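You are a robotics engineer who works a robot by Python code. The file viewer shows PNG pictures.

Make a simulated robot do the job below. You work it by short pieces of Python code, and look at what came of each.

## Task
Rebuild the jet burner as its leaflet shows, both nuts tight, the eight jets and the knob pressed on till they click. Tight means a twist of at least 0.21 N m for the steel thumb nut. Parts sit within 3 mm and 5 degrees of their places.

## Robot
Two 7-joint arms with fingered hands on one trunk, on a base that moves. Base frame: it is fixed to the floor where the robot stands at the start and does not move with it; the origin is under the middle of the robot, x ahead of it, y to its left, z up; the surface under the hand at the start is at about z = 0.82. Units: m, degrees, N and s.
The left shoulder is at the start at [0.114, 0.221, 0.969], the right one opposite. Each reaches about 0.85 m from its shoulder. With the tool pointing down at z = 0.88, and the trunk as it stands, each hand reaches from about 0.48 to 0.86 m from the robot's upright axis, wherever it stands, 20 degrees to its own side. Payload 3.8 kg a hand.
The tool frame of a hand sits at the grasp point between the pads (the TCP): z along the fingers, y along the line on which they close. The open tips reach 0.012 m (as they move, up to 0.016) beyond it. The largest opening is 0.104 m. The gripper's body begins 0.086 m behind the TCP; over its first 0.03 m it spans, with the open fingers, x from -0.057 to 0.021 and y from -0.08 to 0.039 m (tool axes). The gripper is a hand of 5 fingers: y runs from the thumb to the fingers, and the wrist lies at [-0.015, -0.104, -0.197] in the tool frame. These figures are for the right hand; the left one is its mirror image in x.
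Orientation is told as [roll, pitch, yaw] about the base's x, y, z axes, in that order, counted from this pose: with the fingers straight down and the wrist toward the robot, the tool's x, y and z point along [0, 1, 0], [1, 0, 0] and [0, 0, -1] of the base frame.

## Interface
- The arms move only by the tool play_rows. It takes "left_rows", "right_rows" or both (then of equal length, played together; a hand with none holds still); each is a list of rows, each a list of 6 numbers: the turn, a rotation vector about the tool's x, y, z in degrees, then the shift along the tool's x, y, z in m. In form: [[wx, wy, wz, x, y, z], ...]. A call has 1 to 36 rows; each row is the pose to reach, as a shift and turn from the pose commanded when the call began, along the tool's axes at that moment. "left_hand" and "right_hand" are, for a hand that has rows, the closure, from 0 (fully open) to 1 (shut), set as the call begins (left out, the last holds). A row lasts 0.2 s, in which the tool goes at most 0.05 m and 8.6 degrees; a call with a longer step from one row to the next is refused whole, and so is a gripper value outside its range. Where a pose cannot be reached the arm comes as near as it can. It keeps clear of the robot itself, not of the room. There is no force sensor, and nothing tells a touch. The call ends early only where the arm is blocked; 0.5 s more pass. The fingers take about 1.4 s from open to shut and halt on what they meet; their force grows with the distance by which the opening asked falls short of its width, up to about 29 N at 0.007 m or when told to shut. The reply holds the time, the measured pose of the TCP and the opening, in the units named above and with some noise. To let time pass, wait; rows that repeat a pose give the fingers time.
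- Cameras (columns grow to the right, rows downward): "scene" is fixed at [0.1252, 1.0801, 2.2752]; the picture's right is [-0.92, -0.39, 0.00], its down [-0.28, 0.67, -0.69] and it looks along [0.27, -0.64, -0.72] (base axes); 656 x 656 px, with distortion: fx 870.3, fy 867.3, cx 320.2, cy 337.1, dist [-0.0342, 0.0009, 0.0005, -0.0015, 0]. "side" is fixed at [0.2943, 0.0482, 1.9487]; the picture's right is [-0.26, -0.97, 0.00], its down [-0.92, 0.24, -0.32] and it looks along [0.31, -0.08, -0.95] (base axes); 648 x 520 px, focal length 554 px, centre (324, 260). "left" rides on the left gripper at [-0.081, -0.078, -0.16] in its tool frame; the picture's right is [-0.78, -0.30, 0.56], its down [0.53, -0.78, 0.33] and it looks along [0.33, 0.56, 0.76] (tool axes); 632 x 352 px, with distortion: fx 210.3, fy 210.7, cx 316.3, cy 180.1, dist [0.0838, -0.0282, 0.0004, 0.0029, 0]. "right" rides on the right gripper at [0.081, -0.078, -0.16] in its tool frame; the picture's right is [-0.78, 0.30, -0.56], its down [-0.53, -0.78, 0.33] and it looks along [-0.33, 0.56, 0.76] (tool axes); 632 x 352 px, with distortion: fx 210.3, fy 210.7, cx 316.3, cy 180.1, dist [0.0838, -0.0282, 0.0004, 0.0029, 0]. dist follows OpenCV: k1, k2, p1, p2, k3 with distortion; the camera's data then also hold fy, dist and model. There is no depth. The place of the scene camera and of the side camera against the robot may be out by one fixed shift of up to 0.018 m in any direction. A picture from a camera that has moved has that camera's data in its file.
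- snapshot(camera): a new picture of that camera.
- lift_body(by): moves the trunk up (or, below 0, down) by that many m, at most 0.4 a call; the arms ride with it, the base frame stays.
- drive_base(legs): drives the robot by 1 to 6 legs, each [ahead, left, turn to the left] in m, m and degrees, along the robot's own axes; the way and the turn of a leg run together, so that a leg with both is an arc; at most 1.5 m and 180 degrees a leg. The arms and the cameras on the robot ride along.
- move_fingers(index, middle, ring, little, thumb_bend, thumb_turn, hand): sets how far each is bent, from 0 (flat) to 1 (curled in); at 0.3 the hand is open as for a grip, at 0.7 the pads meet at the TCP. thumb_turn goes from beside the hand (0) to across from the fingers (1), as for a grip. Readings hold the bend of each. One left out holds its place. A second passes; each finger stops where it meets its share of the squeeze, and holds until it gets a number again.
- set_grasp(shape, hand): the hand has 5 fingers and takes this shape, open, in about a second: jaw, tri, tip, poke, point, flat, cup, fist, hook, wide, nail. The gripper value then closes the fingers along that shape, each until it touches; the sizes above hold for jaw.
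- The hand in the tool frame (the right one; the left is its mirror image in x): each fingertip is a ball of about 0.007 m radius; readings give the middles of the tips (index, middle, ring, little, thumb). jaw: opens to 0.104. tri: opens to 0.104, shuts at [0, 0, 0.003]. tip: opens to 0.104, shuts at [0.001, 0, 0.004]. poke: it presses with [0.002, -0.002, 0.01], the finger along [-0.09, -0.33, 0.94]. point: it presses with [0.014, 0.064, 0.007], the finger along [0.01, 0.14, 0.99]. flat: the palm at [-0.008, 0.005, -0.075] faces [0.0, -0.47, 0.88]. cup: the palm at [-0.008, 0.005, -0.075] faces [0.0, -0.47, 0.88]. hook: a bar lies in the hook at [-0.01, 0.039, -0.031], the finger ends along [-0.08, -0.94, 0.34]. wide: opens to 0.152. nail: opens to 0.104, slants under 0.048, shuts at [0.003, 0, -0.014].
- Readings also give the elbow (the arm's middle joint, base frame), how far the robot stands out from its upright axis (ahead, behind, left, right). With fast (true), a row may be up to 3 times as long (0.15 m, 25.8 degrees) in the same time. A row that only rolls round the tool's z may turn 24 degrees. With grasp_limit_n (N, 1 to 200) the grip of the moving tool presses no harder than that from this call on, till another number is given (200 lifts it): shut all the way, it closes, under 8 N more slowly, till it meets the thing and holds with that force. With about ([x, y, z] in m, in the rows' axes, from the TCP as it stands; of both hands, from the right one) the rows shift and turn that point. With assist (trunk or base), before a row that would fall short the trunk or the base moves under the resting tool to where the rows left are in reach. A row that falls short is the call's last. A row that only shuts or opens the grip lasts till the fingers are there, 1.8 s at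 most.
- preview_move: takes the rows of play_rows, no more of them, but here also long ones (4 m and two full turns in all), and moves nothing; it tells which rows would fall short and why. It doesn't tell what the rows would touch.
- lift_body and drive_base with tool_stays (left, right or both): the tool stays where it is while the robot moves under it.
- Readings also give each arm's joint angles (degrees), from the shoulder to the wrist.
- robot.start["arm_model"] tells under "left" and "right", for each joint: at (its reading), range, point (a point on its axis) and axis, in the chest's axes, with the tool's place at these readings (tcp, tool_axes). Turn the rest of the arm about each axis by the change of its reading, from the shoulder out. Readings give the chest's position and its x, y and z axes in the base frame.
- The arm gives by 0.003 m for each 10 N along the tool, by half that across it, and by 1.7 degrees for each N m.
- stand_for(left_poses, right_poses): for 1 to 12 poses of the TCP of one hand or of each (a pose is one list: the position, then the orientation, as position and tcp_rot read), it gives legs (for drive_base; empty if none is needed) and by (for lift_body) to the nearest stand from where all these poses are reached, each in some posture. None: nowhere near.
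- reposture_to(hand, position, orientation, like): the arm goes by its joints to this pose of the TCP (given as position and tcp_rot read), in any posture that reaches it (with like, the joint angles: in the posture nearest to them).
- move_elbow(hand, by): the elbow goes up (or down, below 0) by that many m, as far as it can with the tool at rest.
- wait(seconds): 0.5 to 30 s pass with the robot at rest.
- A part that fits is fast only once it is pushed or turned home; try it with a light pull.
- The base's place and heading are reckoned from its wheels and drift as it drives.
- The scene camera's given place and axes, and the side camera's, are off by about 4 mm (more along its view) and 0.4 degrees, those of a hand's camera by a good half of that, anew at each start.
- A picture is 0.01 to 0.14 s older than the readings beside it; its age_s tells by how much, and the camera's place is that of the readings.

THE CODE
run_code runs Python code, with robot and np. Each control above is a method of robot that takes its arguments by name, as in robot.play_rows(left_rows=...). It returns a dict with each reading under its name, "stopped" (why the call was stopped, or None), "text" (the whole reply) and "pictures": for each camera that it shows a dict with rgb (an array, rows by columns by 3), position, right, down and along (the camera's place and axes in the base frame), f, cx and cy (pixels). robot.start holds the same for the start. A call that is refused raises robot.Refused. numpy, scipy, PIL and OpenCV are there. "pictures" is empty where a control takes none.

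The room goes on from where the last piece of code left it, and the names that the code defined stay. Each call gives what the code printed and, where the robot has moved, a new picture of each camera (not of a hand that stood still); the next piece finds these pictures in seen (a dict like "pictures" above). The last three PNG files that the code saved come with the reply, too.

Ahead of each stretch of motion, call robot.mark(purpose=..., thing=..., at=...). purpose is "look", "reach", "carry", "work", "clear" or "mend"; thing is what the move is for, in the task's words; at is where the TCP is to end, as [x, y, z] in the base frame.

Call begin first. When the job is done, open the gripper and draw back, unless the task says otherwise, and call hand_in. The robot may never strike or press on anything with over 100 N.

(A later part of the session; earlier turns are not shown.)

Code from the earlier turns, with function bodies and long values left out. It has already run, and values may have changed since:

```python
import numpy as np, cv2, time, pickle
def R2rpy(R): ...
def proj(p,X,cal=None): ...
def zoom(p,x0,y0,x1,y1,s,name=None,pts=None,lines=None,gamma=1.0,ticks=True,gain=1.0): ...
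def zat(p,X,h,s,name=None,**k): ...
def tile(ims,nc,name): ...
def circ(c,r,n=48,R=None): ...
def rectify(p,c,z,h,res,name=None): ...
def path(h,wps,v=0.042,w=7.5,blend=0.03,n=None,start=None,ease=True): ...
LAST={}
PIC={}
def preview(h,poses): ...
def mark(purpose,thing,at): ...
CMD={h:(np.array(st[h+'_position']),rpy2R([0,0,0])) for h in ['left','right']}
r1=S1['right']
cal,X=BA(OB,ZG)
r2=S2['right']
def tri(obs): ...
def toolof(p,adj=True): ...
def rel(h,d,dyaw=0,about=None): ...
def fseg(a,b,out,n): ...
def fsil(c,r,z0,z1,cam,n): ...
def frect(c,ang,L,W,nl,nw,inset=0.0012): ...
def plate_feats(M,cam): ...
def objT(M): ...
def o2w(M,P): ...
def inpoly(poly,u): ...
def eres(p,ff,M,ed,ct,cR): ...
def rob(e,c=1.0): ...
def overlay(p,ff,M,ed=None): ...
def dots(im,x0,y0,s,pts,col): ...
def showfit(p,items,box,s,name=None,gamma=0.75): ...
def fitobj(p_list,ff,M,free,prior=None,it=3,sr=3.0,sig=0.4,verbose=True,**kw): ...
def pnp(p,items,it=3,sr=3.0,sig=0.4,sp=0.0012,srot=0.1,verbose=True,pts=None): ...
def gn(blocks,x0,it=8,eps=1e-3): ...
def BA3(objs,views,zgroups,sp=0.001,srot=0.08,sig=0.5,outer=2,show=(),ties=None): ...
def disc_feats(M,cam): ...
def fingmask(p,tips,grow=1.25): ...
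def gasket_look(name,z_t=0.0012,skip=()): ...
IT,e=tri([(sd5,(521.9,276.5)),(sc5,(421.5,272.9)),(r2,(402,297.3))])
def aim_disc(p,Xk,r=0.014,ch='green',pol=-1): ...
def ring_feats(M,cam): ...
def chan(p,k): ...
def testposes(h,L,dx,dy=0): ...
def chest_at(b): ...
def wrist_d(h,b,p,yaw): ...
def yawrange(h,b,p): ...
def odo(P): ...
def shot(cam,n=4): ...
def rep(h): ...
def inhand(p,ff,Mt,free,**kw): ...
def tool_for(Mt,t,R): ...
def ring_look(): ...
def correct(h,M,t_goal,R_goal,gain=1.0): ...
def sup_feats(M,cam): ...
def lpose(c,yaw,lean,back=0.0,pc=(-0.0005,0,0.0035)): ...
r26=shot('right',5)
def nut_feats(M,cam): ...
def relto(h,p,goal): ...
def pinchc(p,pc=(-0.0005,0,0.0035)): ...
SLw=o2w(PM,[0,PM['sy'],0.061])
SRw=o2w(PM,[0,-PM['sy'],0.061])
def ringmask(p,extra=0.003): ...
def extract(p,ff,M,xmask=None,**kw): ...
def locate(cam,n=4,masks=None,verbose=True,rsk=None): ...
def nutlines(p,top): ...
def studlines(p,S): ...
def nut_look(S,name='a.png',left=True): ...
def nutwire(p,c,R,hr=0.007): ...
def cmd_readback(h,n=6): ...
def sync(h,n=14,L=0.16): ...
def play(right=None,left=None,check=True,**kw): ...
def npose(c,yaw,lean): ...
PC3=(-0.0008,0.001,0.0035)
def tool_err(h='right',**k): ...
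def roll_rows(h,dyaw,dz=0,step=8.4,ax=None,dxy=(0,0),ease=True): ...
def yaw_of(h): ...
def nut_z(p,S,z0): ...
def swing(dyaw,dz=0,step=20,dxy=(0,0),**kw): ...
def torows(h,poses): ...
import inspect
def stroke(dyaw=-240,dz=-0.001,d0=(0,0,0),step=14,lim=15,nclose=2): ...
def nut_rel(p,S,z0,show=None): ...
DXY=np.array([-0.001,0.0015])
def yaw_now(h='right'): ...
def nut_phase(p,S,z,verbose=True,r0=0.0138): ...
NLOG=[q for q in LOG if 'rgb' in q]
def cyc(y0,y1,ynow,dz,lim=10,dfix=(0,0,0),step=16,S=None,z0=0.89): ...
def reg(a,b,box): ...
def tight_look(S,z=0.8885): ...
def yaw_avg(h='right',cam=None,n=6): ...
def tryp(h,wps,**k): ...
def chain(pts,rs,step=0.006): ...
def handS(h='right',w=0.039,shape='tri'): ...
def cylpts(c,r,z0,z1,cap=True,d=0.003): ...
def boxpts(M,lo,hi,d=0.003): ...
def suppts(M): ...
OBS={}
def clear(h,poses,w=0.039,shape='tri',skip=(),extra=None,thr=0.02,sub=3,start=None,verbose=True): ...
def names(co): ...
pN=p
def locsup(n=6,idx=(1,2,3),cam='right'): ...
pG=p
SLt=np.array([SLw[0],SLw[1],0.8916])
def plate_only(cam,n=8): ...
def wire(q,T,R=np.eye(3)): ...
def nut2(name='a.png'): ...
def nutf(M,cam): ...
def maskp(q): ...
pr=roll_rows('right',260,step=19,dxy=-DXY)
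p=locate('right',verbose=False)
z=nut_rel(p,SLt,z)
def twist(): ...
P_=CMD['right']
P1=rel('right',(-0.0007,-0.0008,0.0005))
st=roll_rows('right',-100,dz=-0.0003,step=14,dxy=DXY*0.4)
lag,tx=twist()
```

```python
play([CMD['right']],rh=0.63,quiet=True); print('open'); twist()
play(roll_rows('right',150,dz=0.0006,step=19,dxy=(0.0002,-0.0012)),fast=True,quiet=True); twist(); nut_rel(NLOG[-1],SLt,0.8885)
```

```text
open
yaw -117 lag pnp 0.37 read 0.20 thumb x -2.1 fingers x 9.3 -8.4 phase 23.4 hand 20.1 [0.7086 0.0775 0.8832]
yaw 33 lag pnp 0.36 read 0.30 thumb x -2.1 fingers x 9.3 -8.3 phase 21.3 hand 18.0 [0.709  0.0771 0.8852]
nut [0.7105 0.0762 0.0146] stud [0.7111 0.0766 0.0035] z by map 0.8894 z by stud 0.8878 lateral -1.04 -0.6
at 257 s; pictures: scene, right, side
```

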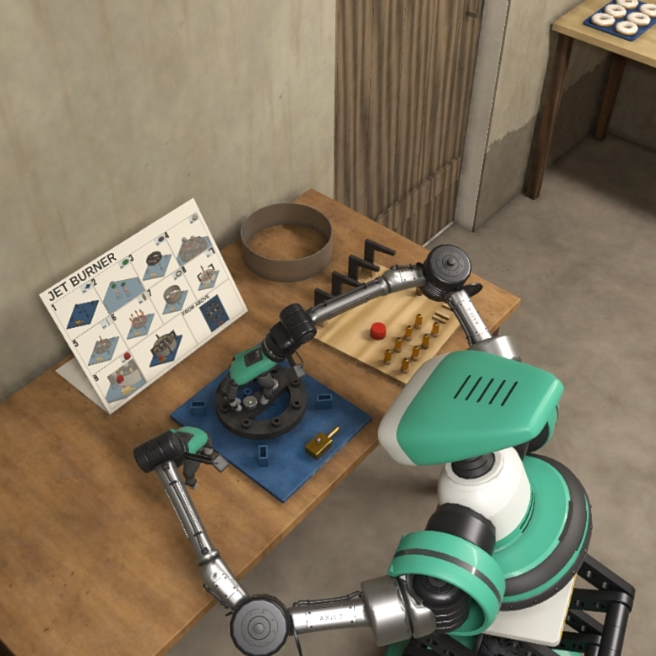

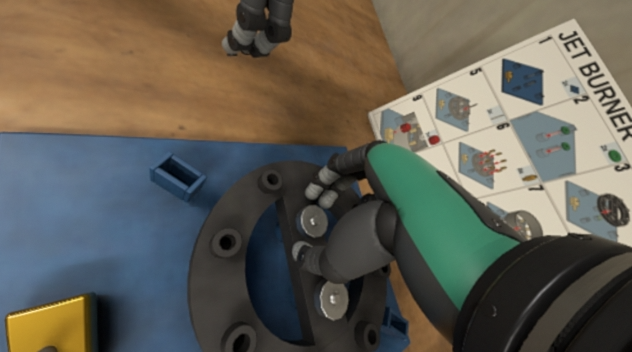

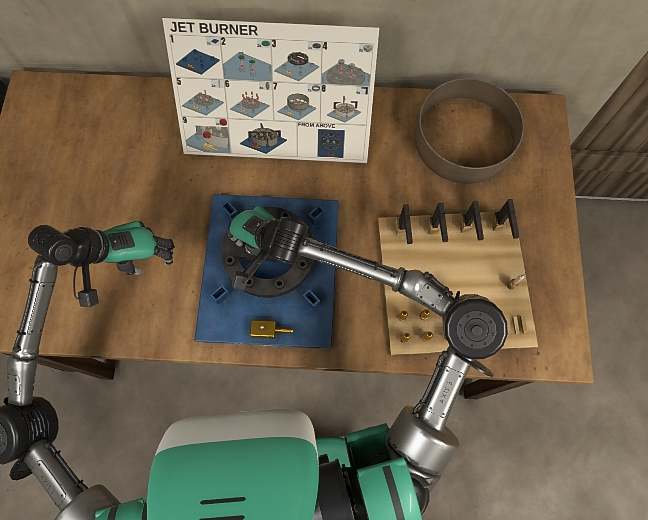

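```python
P1=rel('right',(0.001,0.0001,-0.0014)); play([P1,P1],rh=1.0,grasp_limit_n=200,quiet=True); twist()
play(roll_rows('right',-28,dz=-0.0001,step=7,ease=False),quiet=True); twist()
play(roll_rows('right',-14,step=7,ease=False),quiet=True); twist()
tile([zat(q,SLt,30,7,gamma=0.6) for q in NLOG[-3:]],3,'a.png')
```

```text
yaw 33 lag pnp 0.15 read 0.20 thumb x 1.0 fingers x 9.4 -8.1 phase 20.1 hand 16.9 [0.7107 0.077  0.8839]
yaw 5 lag pnp 1.04 read 1.00 thumb x -6.2 fingers x 10.0 -12.6 phase 19.6 hand 13.6 [0.709  0.0794 0.883 ]
yaw -9 lag pnp 0.92 read 1.00 thumb x -5.5 fingers x 8.5 -10.6 phase 11.2 hand 19.3 [0.7104 0.0777 0.8831]
at 260 s; pictures: scene, right, side, a.png
```

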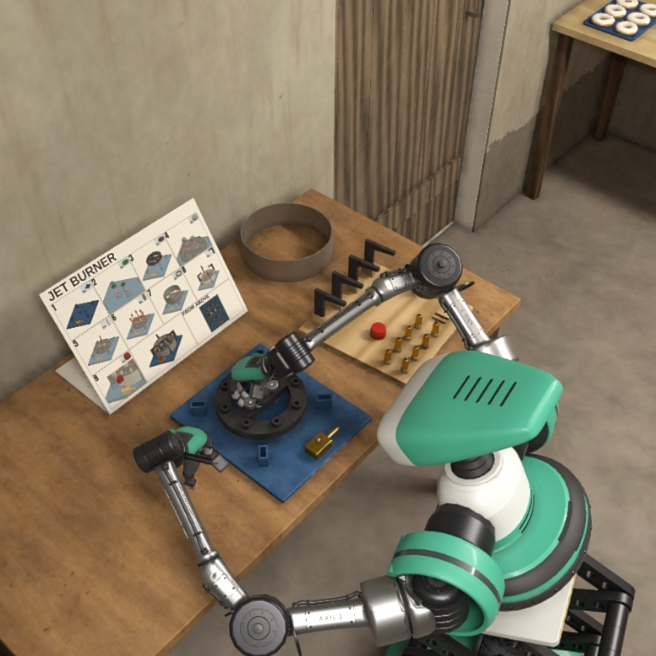

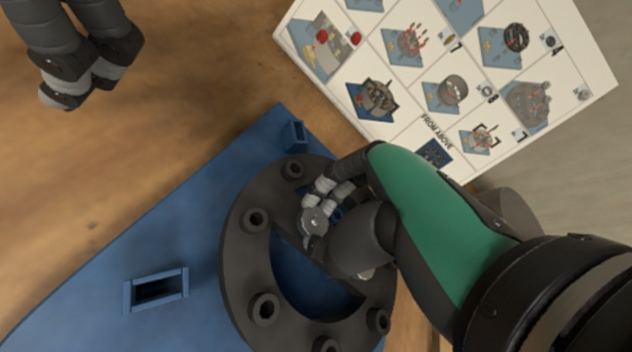

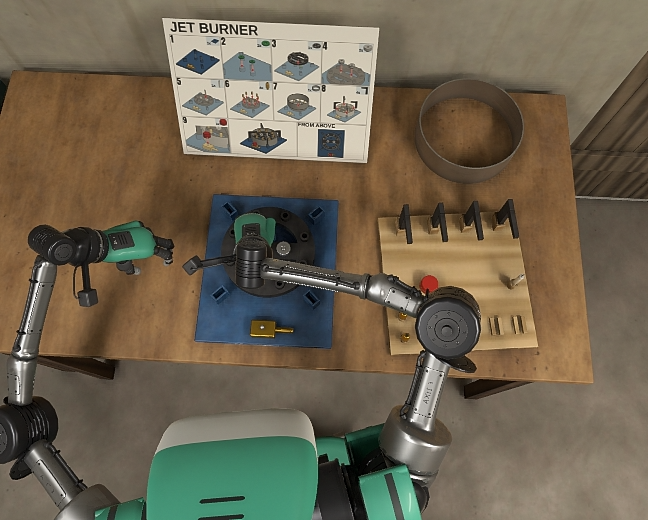

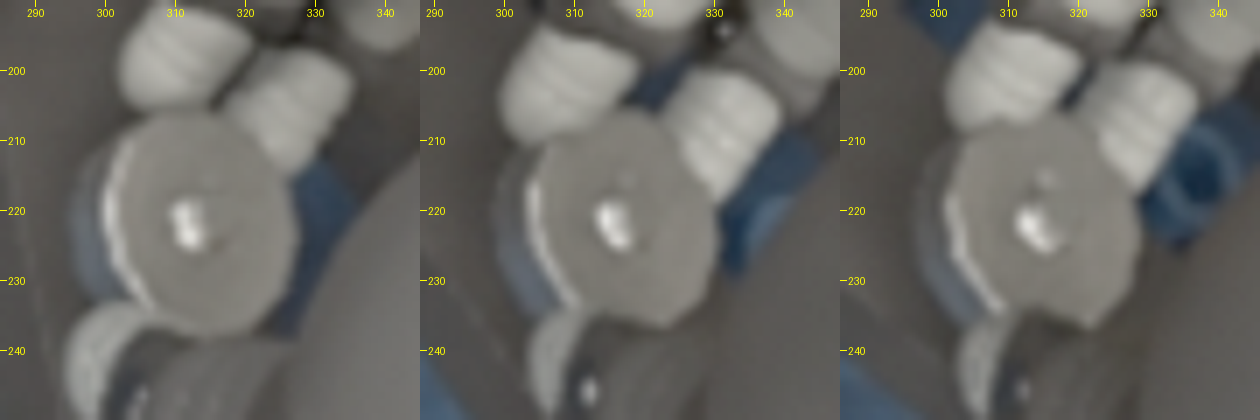

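```python
play([CMD['right']],rh=0.63,quiet=True); twist()
SRt=np.array([0.6903,0.0163,0.8916])
mark('work','first steel thumb nut',[SRt[0],SRt[1],0.887])
E=np.array([-0.0022,-0.0009,-0.0012]); cR=np.array([SRt[0],SRt[1],0.8838])-E
wps=[rel('right',(0,0,0.022)),lpose(cR+[0,0,0.022],35,0,0,PC3),lpose(cR,35,0,0,PC3)]
pp=path('right',wps,blend=0.008); clear('right',pp,skip=['studL']); print(len(pp))
play(pp)
p=locate('right',verbose=False); print(pinchc(p,PC3)); nut_phase(p,SRt,0.8885)
```

```text
yaw -9 lag pnp 0.43 read 0.50 thumb x -0.3 fingers x 8.7 -8.3 phase 9.2 hand 17.7 [0.7108 0.0774 0.8834]
clear: nutR 4mm row9 thumb, ring 5mm row9 index, socks 7mm row9 thumb
9
right t 264.1 pos [0.6905 0.0167 0.8892] err mm [-0.8 -0.6  0.7] rot [-0.1, 0.2, 35.3] cmd [ 0.  0. 35.] w 0.0385 q [142.9, 55.7, -108.0, 107.4, 98.5, -57.5, 17.3] stopped None
[0.6906 0.0151 0.8843]
phase world 15.7 hand 10.5 amp 0.19 mm n 172 yaw 35.2
at 264 s; pictures: scene, right, side
```

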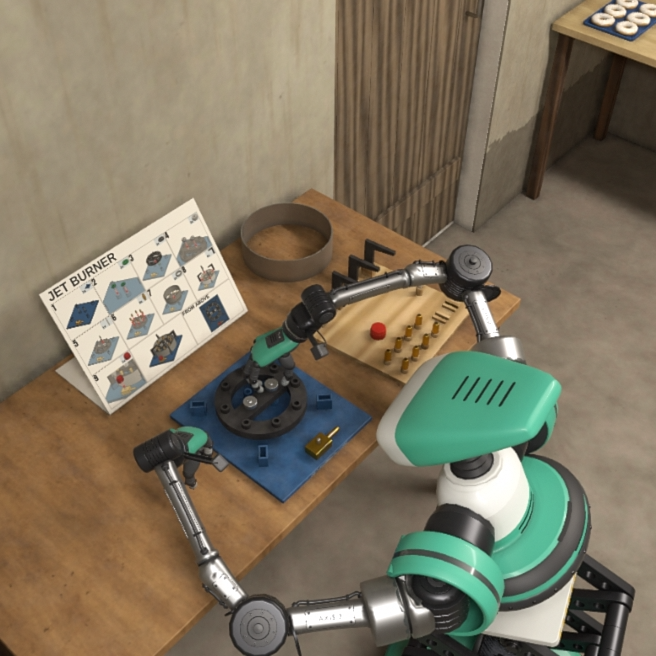

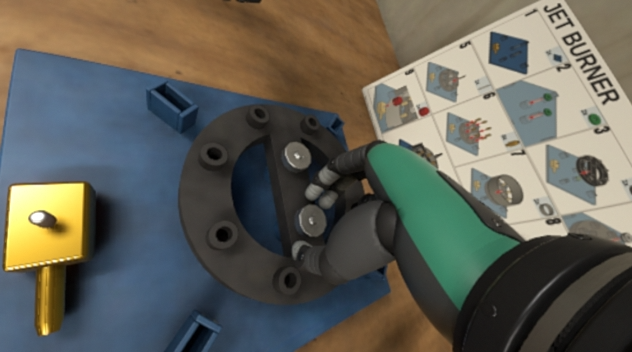

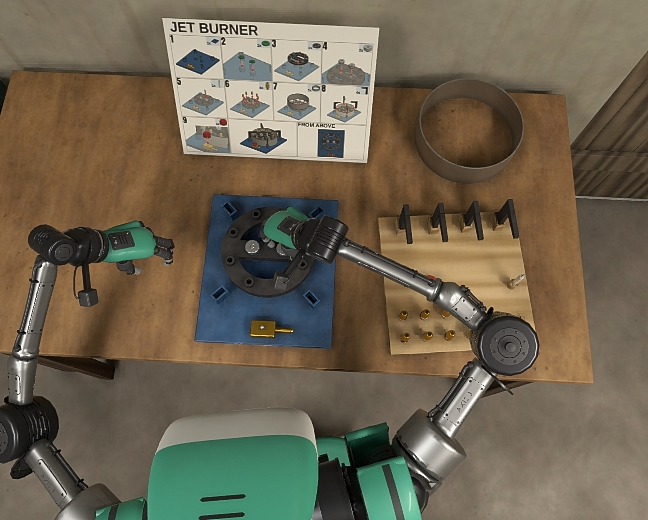

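```python
def twist(S):
    p=locate('right',n=4,verbose=False); y=R2rpy(toolof(p)[1])[2]; lag=(y-yaw_now()+180)%360-180; F=np.array(LAST['right_fingertips'])
    ph=nut_phase(p,S,0.8886,verbose=False); NLOG.append(p)
    print('yaw %.0f lag pnp %.2f read %.2f thumb x %.1f fingers x %.1f %.1f phase %.1f hand %.1f'%(yaw_now(),lag,LAST['right_tcp_rot'][2]-yaw_now(),F[4,0]*1e3,F[0,0]*1e3,F[1,0]*1e3,ph,(ph-y)%30),np.round(pinchc(p,PC3),4)); return lag,F[4,0]
P_=CMD['right']; P1=rel('right',(-0.0002,0.001,-0.0005)); CMD['right']=P1; st=roll_rows('right',-33,dz=-0.0001,step=7,ease=False); CMD['right']=P_
play([P1,P1,P1]+st,rh=1.0,grasp_limit_n=200,quiet=True); twist(SRt)
```

```text
yaw 2 lag pnp 0.72 read 0.50 thumb x -3.4 fingers x 9.2 -14.1 phase 16.7 hand 14.0 [0.6886 0.0173 0.8829]
at 266 s; pictures: scene, right, side
```

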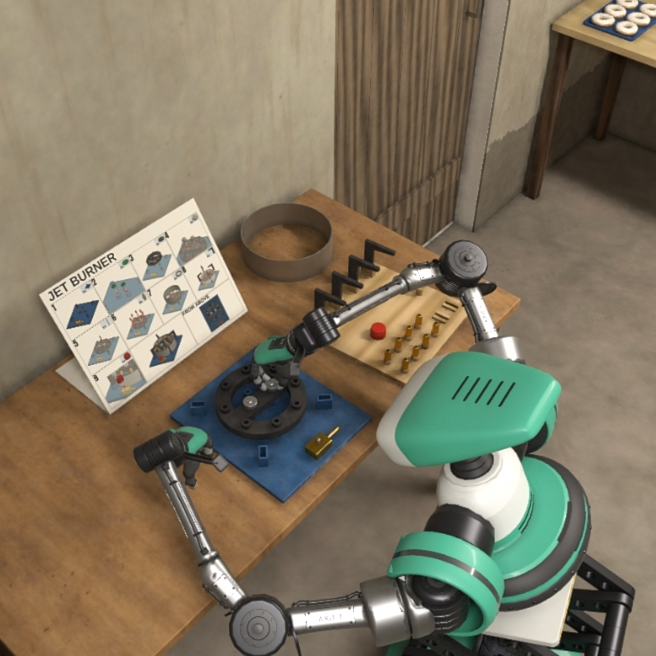

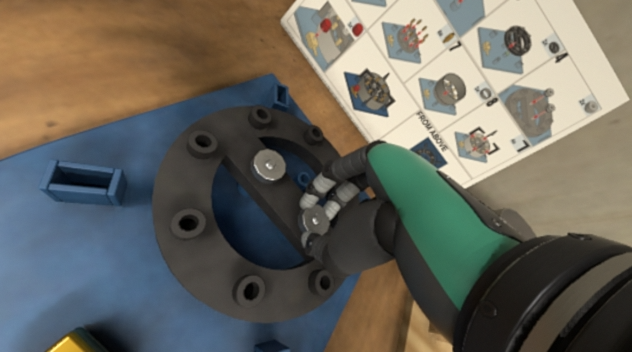

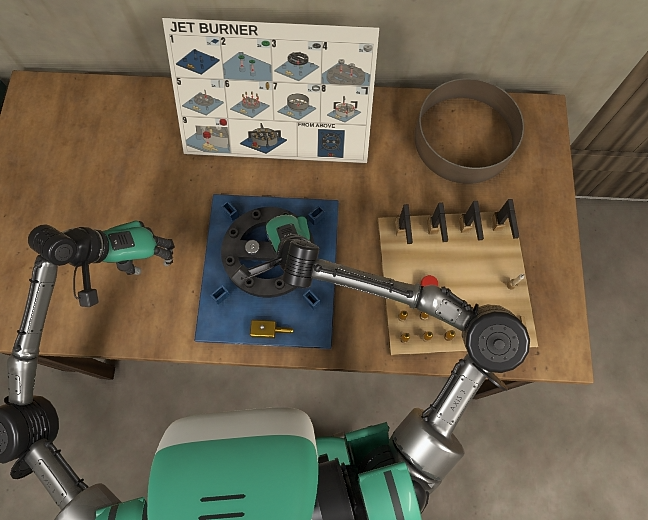

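```python
play(roll_rows('right',-13,step=7,ease=False),quiet=True); twist(SRt)
play([CMD['right']],rh=0.63,quiet=True); twist(SRt)
```

```text
yaw -11 lag pnp 0.88 read 0.80 thumb x -6.9 fingers x 9.2 -8.6 phase 17.2 hand 27.3 [0.6897 0.0174 0.8832]
yaw -11 lag pnp 0.37 read 0.40 thumb x 0.1 fingers x 9.1 -8.6 phase 15.7 hand 26.4 [0.6895 0.0157 0.8839]
at 269 s; pictures: scene, right, side
```

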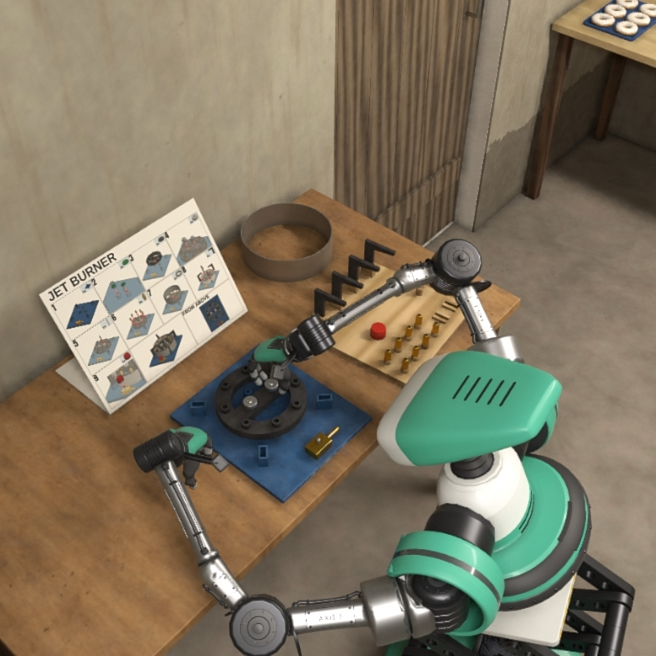

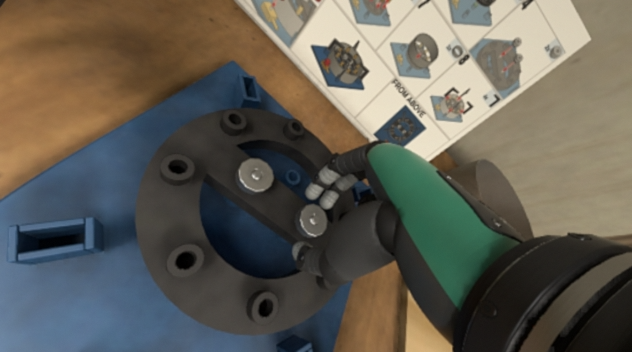

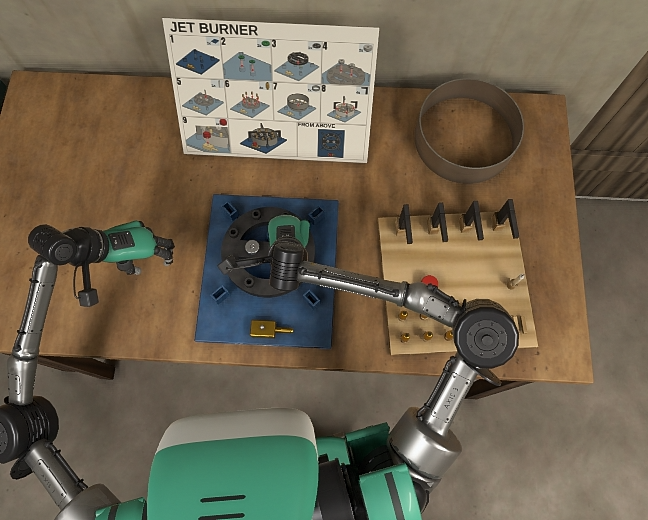

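```python
sC=shot('side',10); scC=shot('scene',10)
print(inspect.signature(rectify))
IT=np.array(IT)
tile([zat(pN,IT,26,12,gamma=0.8),zat(pG,IT,26,12,gamma=0.8),zat(sC,IT-[0,0,0.03],20,15,gamma=0.8),zat(scC,IT-[0,0,0.03],20,15,gamma=0.8)],2,'a.png')
for nm in('r1','r2','rt','r26','r27'):
    q=globals()[nm]; print(nm,np.round(q['position'],3),[np.round(proj(q,np.array([x]))[0]) for x in (IT,X['J4'],X['J1'])])
print([ (k,np.round(q['position'],2)) for k,q in PIC.items()] if isinstance(PIC,dict) else type(PIC))
```

```text
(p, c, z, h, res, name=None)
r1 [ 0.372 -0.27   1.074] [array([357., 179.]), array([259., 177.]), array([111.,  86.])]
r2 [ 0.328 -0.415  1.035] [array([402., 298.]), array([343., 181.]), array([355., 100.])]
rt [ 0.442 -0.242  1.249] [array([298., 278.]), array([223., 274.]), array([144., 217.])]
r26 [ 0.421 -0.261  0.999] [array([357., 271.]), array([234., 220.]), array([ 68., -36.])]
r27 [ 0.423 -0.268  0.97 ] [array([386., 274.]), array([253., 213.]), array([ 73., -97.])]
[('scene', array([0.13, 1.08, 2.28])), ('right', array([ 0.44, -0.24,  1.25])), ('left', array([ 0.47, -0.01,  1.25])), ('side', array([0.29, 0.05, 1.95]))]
at 269 s; pictures: a.png
```

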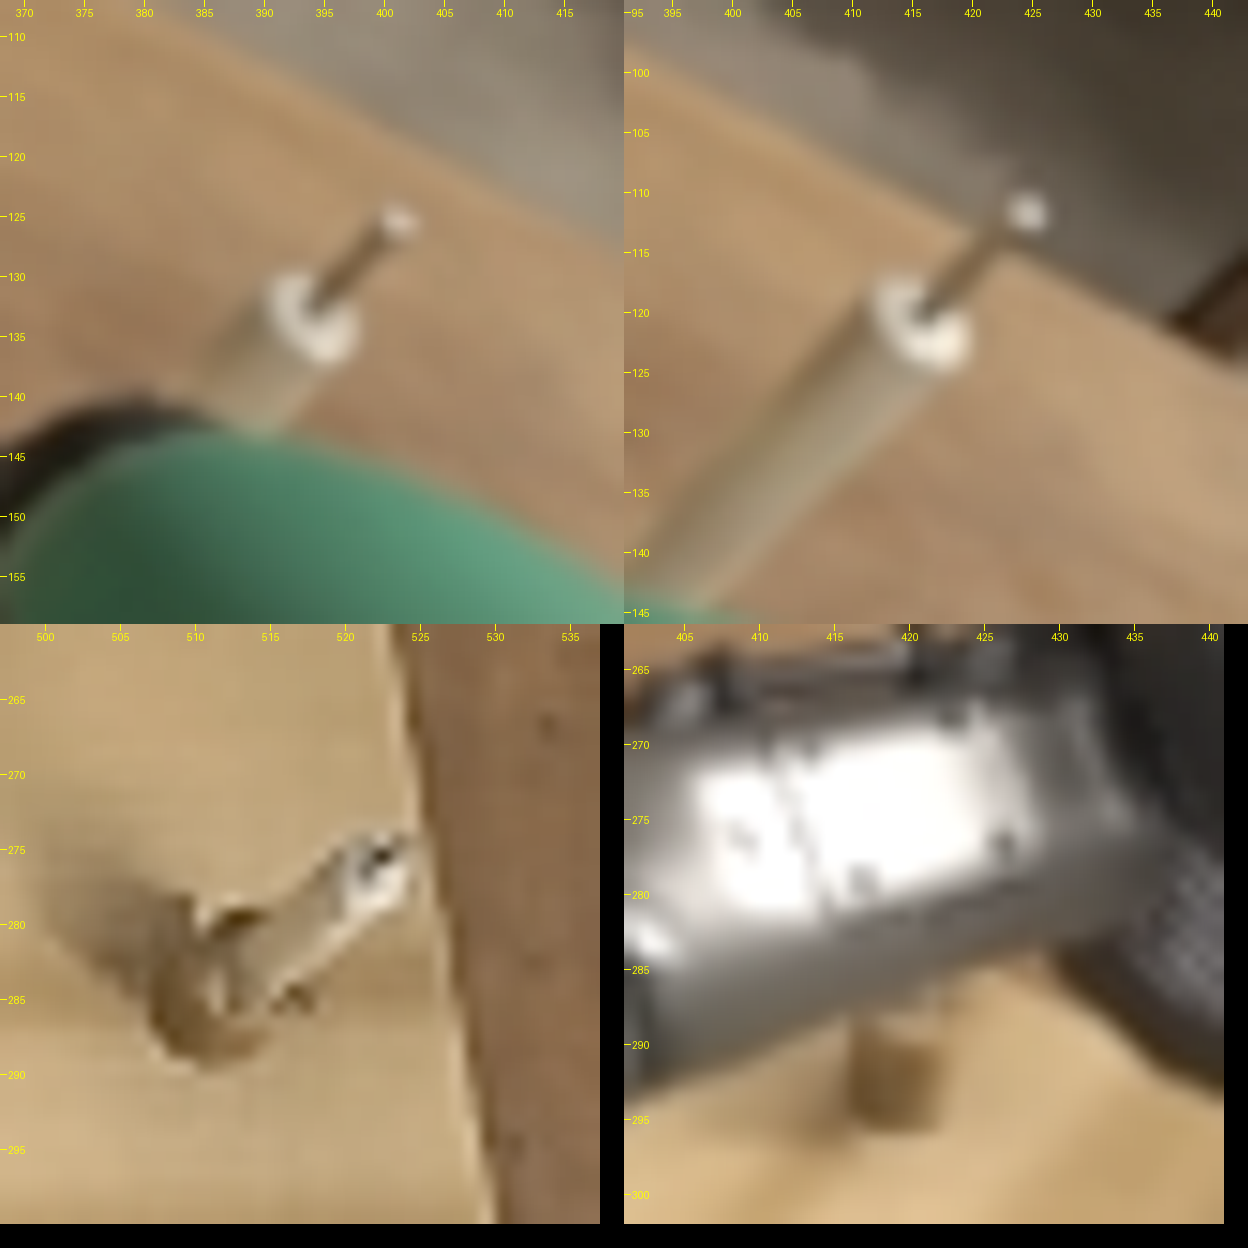

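```python
tile([zoom(r1['rgb'] if False else r1,60,50,380,250,3,gamma=0.85),zoom(r2,250,60,450,260,3,gamma=0.85)],2,'a.png')
tile([zat(r26,np.array(X['J4'])-[0,0,0.015],55,6,gamma=0.85),zat(r1,np.array(X['J2'])-[0,0,0.015],33,10,gamma=0.85)],2,'b.png')
q=shot('right',10); zoom(q,230,0,600,170,4,'c.png',gamma=1.0)
```

```text
at 269 s; pictures: a.png, b.png, c.png
```

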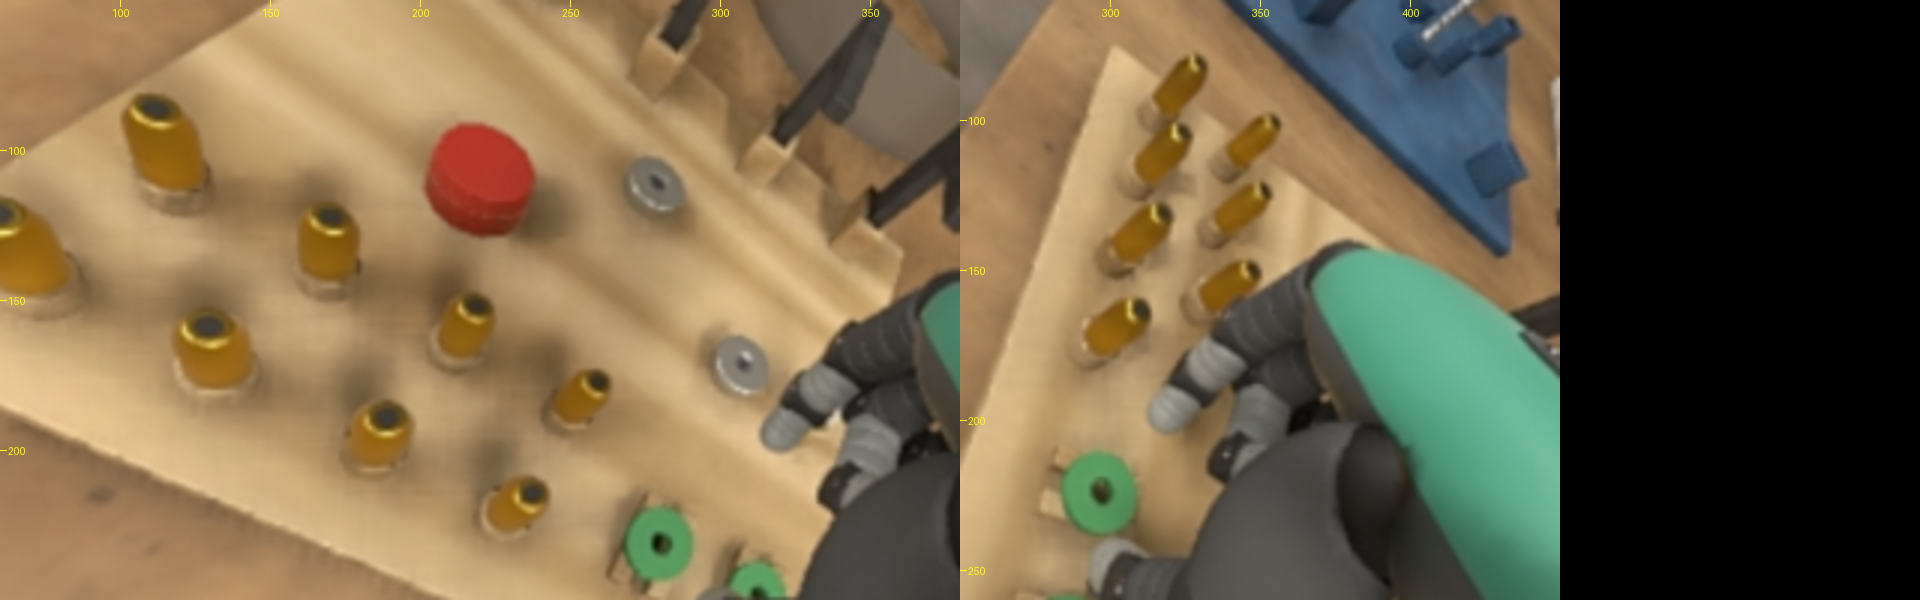

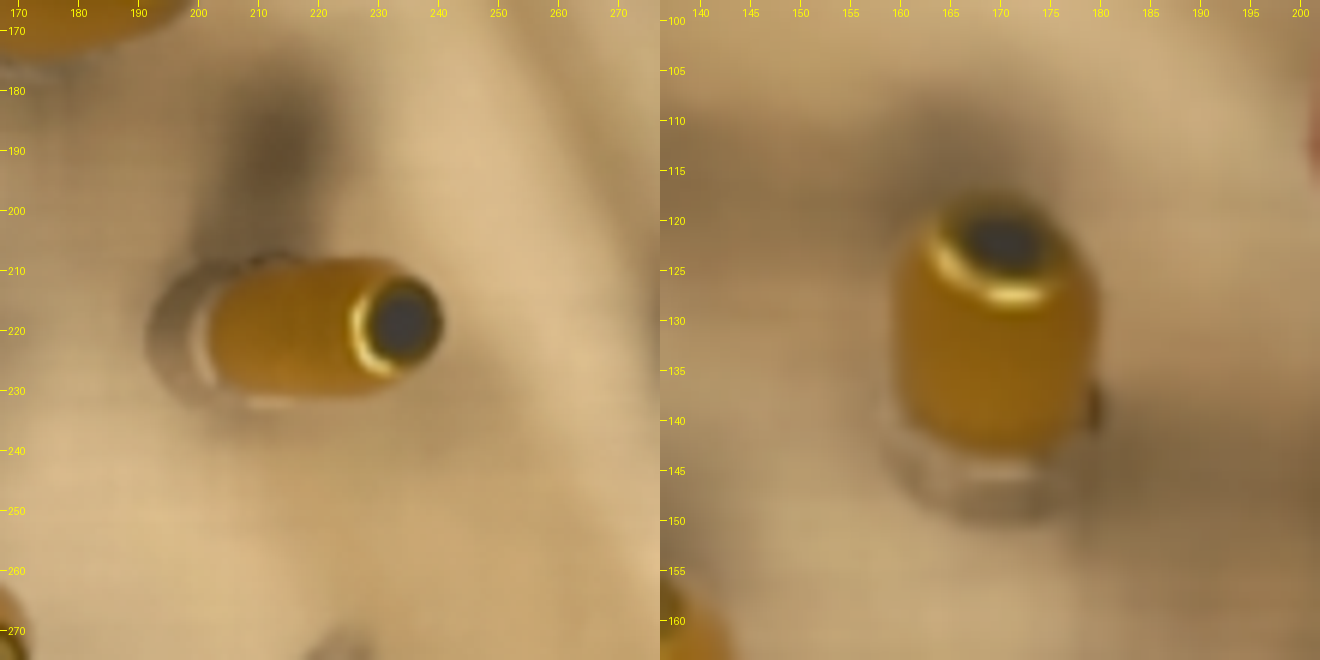

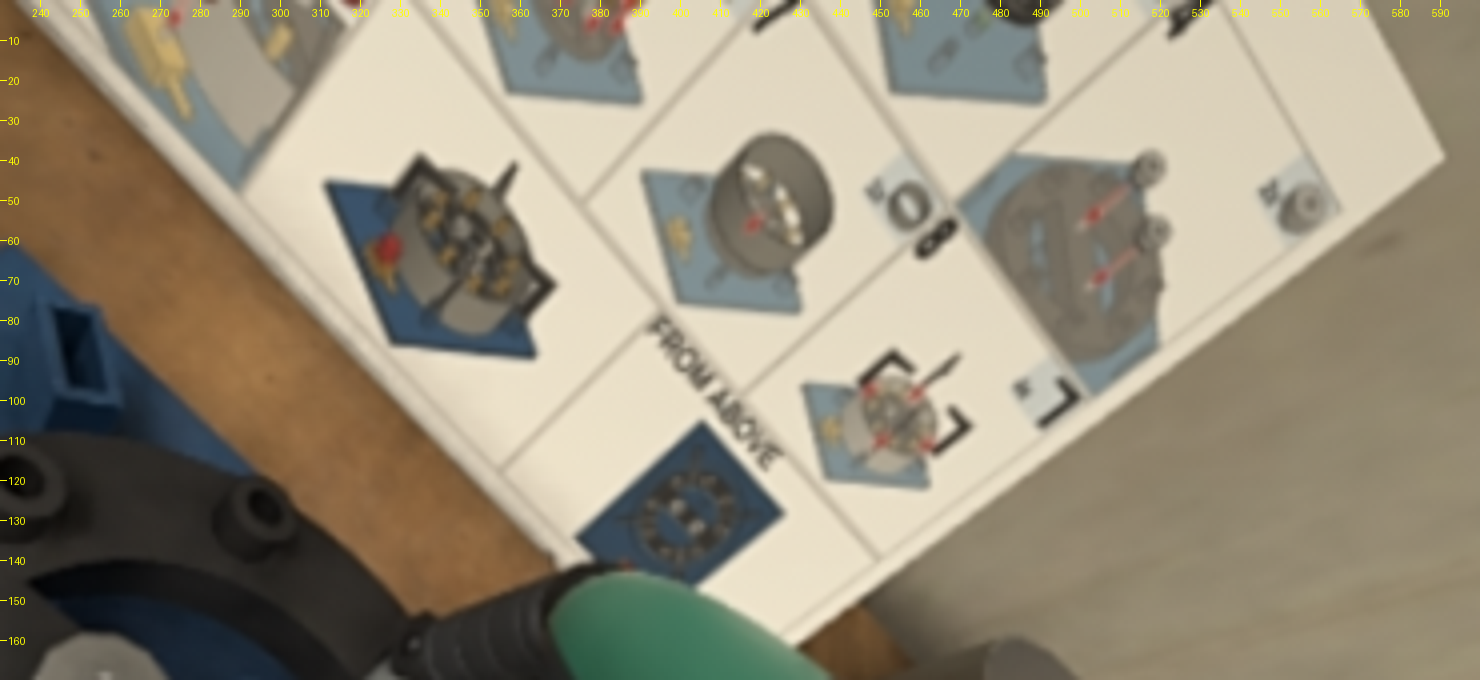

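```python
def reach(c,yaw,via=None,h='right',up=0.07,lean=0):
    c=np.array(c,float); wps=[rel(h,(0,0,0.05))]+([via] if via else [])+[lpose(c+[0,0,up],yaw,lean,0,PC3),lpose(c,yaw,lean,0,PC3)]
    pp=path(h,wps,v=0.05,w=8.5)
    if len(pp)>36: pp=pp[::2]+[pp[-1]]
    t=preview(h,pp).split('\n')[0]; return 'ok' if t.startswith('every') else t[28:150]
for k in ['J%d'%i for i in range(1,9)]:
    for yaw in(33,45,78): print(k,yaw,reach([X[k][0],X[k][1],0.859],yaw))
for yaw in(-40,-10,20,45): print('I',yaw,reach([IT[0],IT[1],0.892],yaw),'| K',reach([X['K'][0],X['K'][1],0.846],yaw))
```

```text
J1 33 ok
J1 45 ok
J1 78 ok
J2 33 ok
J2 45 ok
J2 78 ok
J3 33 ok
J3 45 ok
J3 78 ok
J4 33 ok
J4 45 ok
J4 78 ok
J5 33 ok
J5 45 ok
J5 78 ok
J6 33 ok
J6 45 ok
J6 78 ok
J7 33 ok
J7 45 ok
J7 78 ok
J8 33 ok
J8 45 ok
J8 78 ok
I -40 ok | K ok
I -10 ok | K ok
I 20 ok | K ok
I 45 ok | K ok
at 269 s; pictures: scene, side
```

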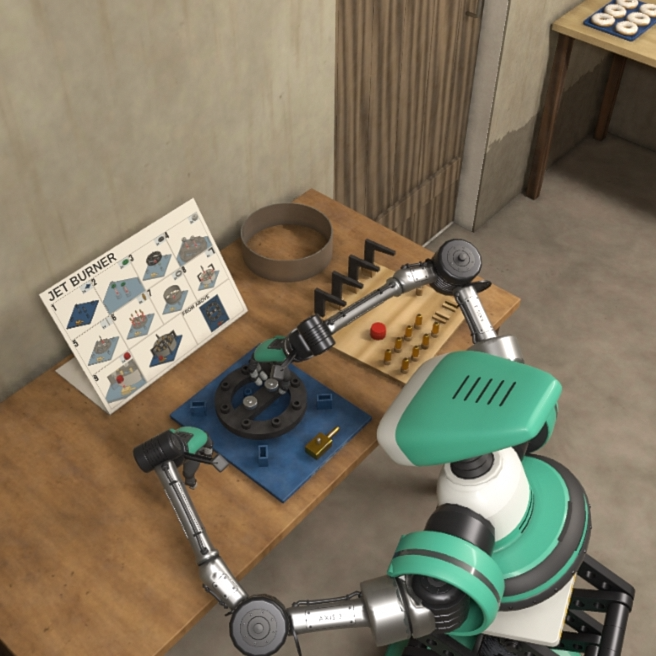

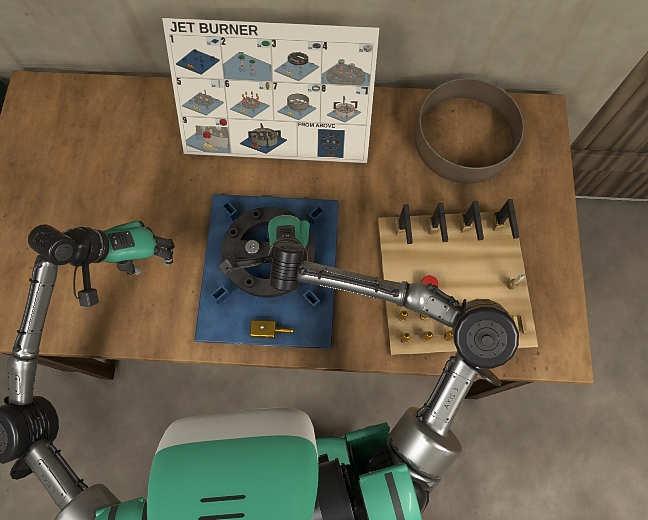

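```python
OBS['nutL']=cylpts(SLw,0.0145,0.879,0.8916); OBS.pop('studL',None)
Ic=np.array([IT[0],IT[1],0.891]); E=np.array([-0.0015,-0.001,-0.0015])
mark('reach','igniter',lpose(Ic,-10,0,0,PC3)[0])
wps=[rel('right',(0,0,0.035)),lpose([0.56,-0.14,0.945],-10,0,0,PC3),lpose([0.505,-0.36,0.945],-10,0,0,PC3),lpose(Ic-E+[0,0,0.045],-10,0,0,PC3),lpose(Ic-E+[0,0,0.022],-10,0,0,PC3)]
pp=path('right',wps); clear('right',pp,thr=0.025); print(len(pp))
play(pp[:4],quiet=True) if False else None
play(pp)
p=locsup(idx=(1,2,3)); pI=p; print((toolof(p)[0]-CMD['right'][0])*1e3, pinchc(p,PC3))
def rodlines(q,T,r=0.0047,L=0.046): return [proj(q,circ(T,r)),proj(q,circ(T-[0,0,L],r)),proj(q,np.array([T+[0,0,0.012],T-[0,0,L]]))]
zat(p,IT-[0,0,0.015],40,12,'a.png',lines=rodlines(p,IT),gamma=0.9)
```

```text
clear: nutR 4mm row1 thumb, ring 11mm row1 index, I 15mm row15 thumb, SU3 21mm row15 index, socks 23mm row1 middle
15
right t 272.2 pos [ 0.5085 -0.4278  0.9191] err mm [ 0.3 -2.5  1.1] rot [0.1, -0.1, -9.7] cmd [  0.   0. -10.] w 0.04 q [146.5, 112.2, -88.6, 102.9, 84.7, -89.0, -1.3] stopped None
pnp right [-0.86  0.64 -0.66] [ 0.08  0.03 -0.03] n 129 med 0.19
[-2.0617 -2.4747  0.4247] [ 0.507  -0.4287  0.9149]
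at 272 s; pictures: scene, right, side, a.png
```

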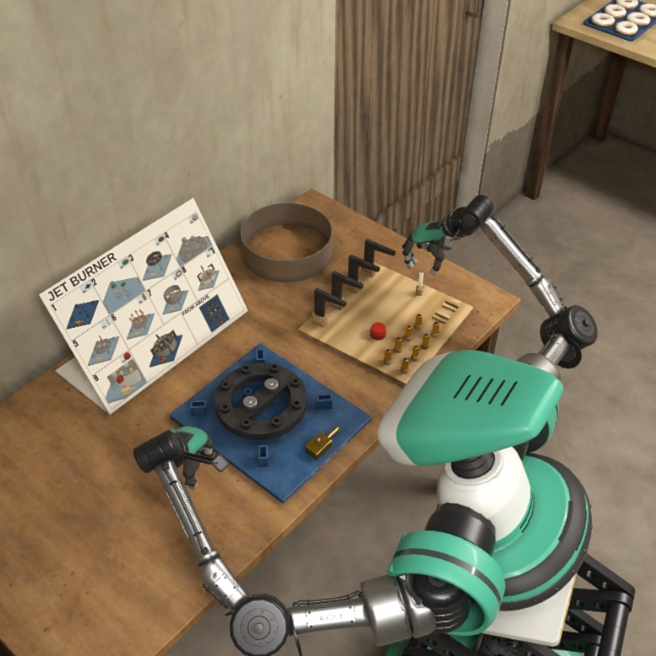

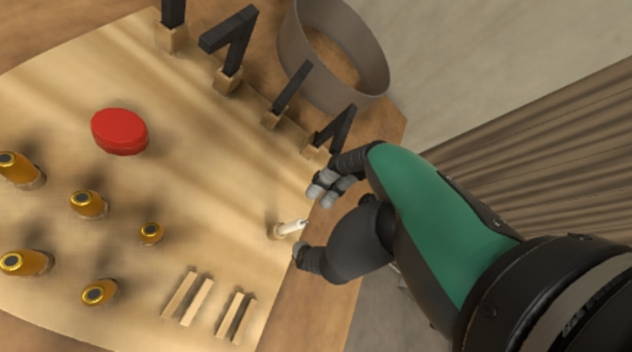

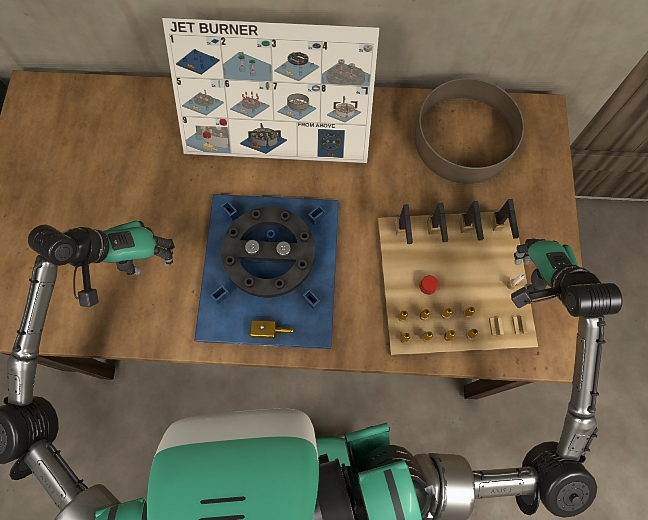

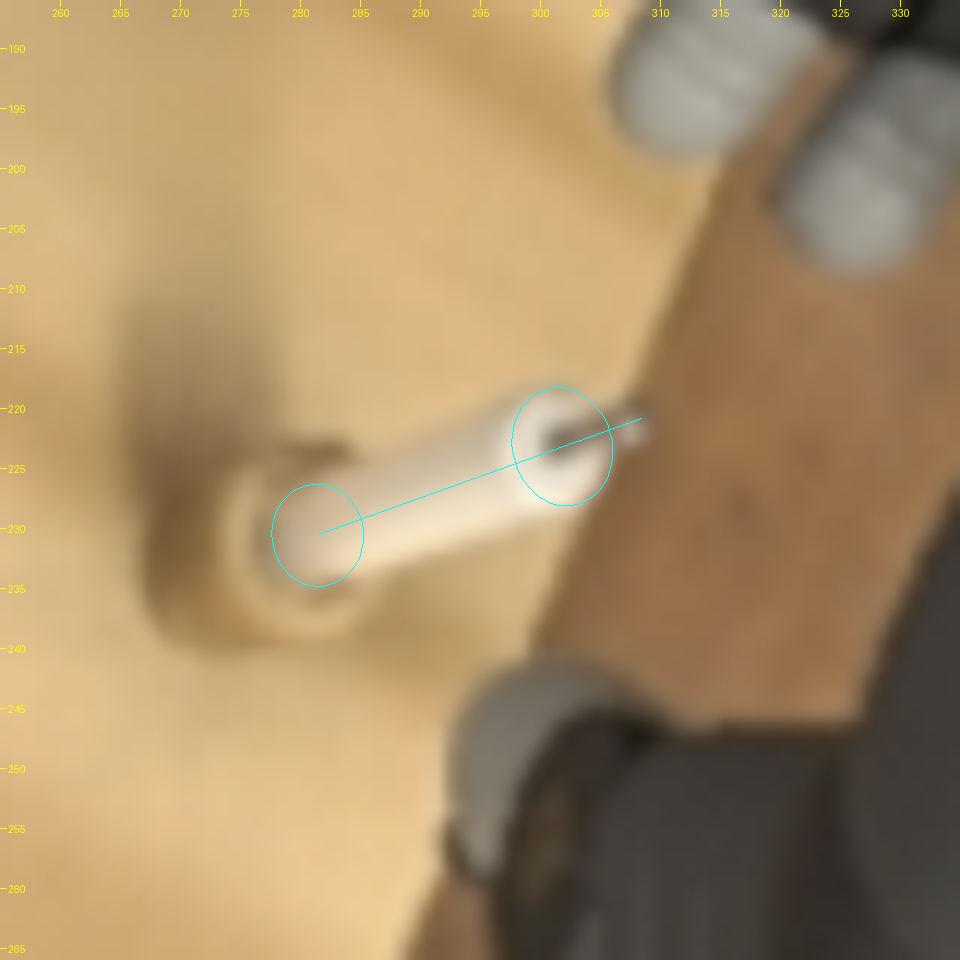

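```python
IT2,res=tri([(pI,(301.6,223.0)),(pG,(415.7,120.9)),(pN,(394.0,133.5))]); print(IT2,res)
PCR=np.array([-0.0008,0.002,0.0035])
goal=lpose([IT2[0],IT2[1],0.8905],-10,0,0,PCR); g=relto('right',pI,goal)
play(path('right',[g],v=0.012),rh=0.75)
p=locsup(); print(pinchc(p,PCR),(pinchc(p,PCR)-IT2)*1e3)
zat(p,IT2-[0,0,0.015],40,12,'a.png',lines=rodlines(p,IT2),gamma=0.9)
```

```text
[ 0.5075 -0.4268  0.8997] [-0.3978  0.1555  0.4766 -0.1219 -0.6799 -0.3212]
right t 273.5 pos [ 0.5075 -0.4239  0.8938] err mm [-0.3 -0.7  0.2] rot [0.0, -0.1, -9.7] cmd [  0.   0. -10.] w 0.0238 q [144.9, 115.1, -90.9, 105.6, 84.4, -85.2, -1.1] stopped None
pnp right [ 1.36  2.11 -1.19] [ 0.08  0.03 -0.02] n 114 med 0.18
[ 0.5078 -0.4256  0.8894] [  0.2922   1.201  -10.3307]
at 274 s; pictures: scene, right, side, a.png
```

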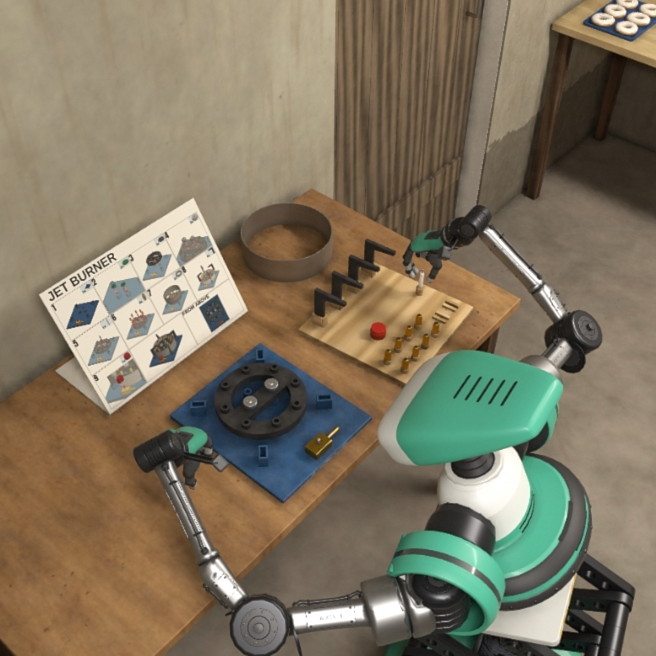

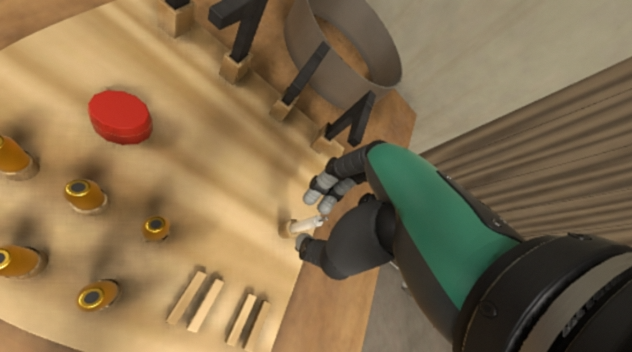

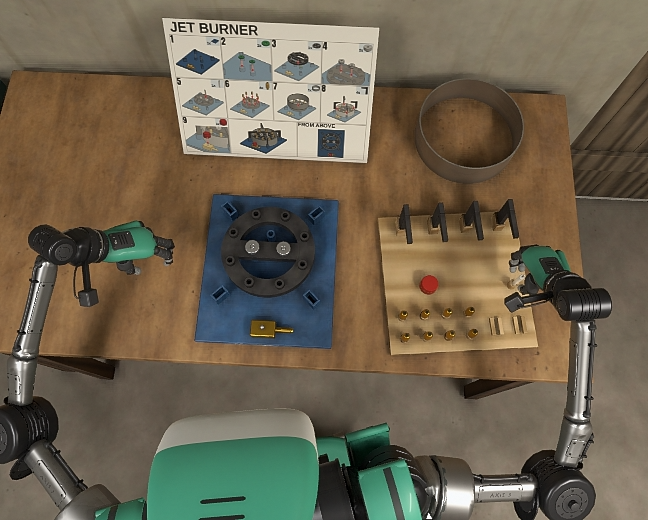

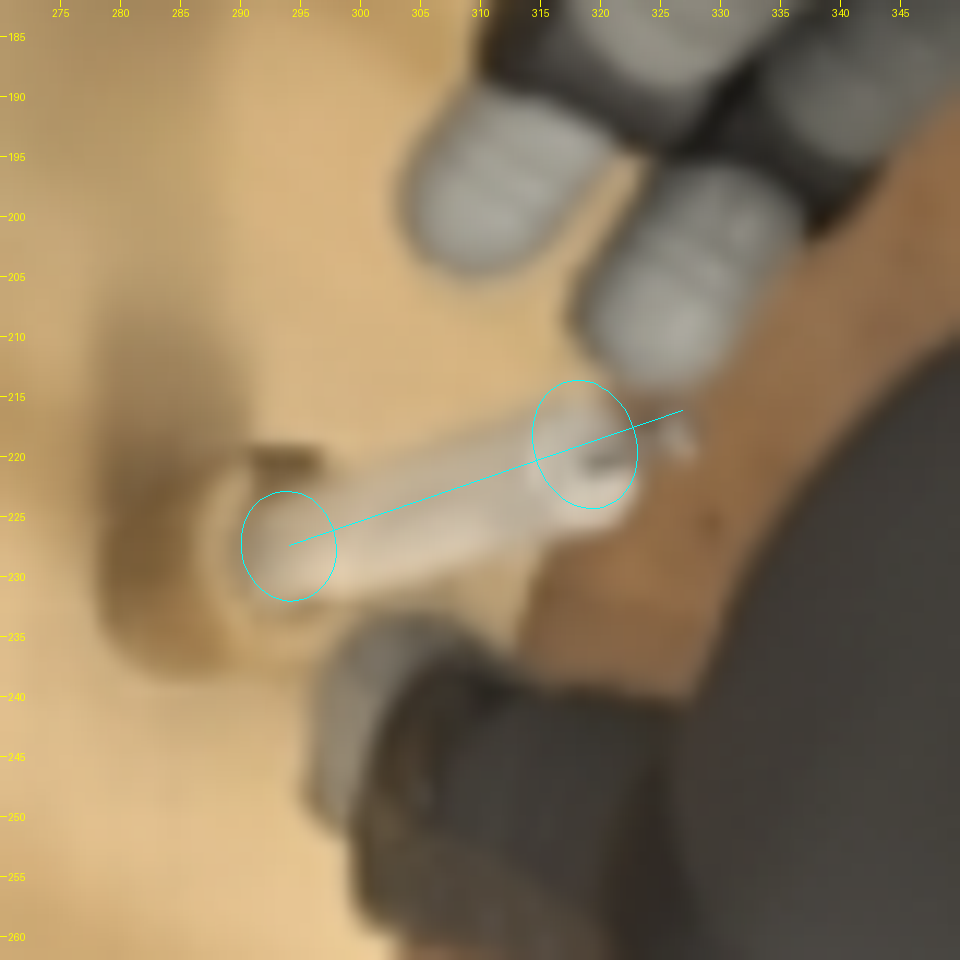

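```python
g=rel('right',(-0.0005,-0.001,0.0005)); play([g]*3,rh=1.0,grasp_limit_n=8)
print(LAST['right_fingertips'])
p=locsup(); pI2=p; print(pinchc(p,PCR),(pinchc(p,PCR)-IT2)*1e3)
zat(p,IT2-[0,0,0.015],40,12,'a.png',lines=rodlines(p,IT2),gamma=0.9)
```

```text
right t 275.0 pos [ 0.5065 -0.4244  0.8955] err mm [-0.8 -0.2  1.4] rot [0.0, -0.2, -9.7] cmd [  0.   0. -10.] w 0.0064 q [144.9, 115.0, -90.7, 105.3, 84.4, -85.3, -1.4] stopped None
[[0.0088, 0.0073, 0.0035], [-0.0086, 0.0079, 0.0041], [-0.025, -0.0078, -0.055], [-0.0376, -0.0082, -0.0624], [-0.0003, -0.012, 0.0033]]
pnp right [-0.41  1.38 -1.19] [0.01 0.07 0.04] n 113 med 0.19
[ 0.5077 -0.4269  0.8899] [ 0.2244 -0.1638 -9.8321]
at 275 s; pictures: scene, right, side, a.png
```

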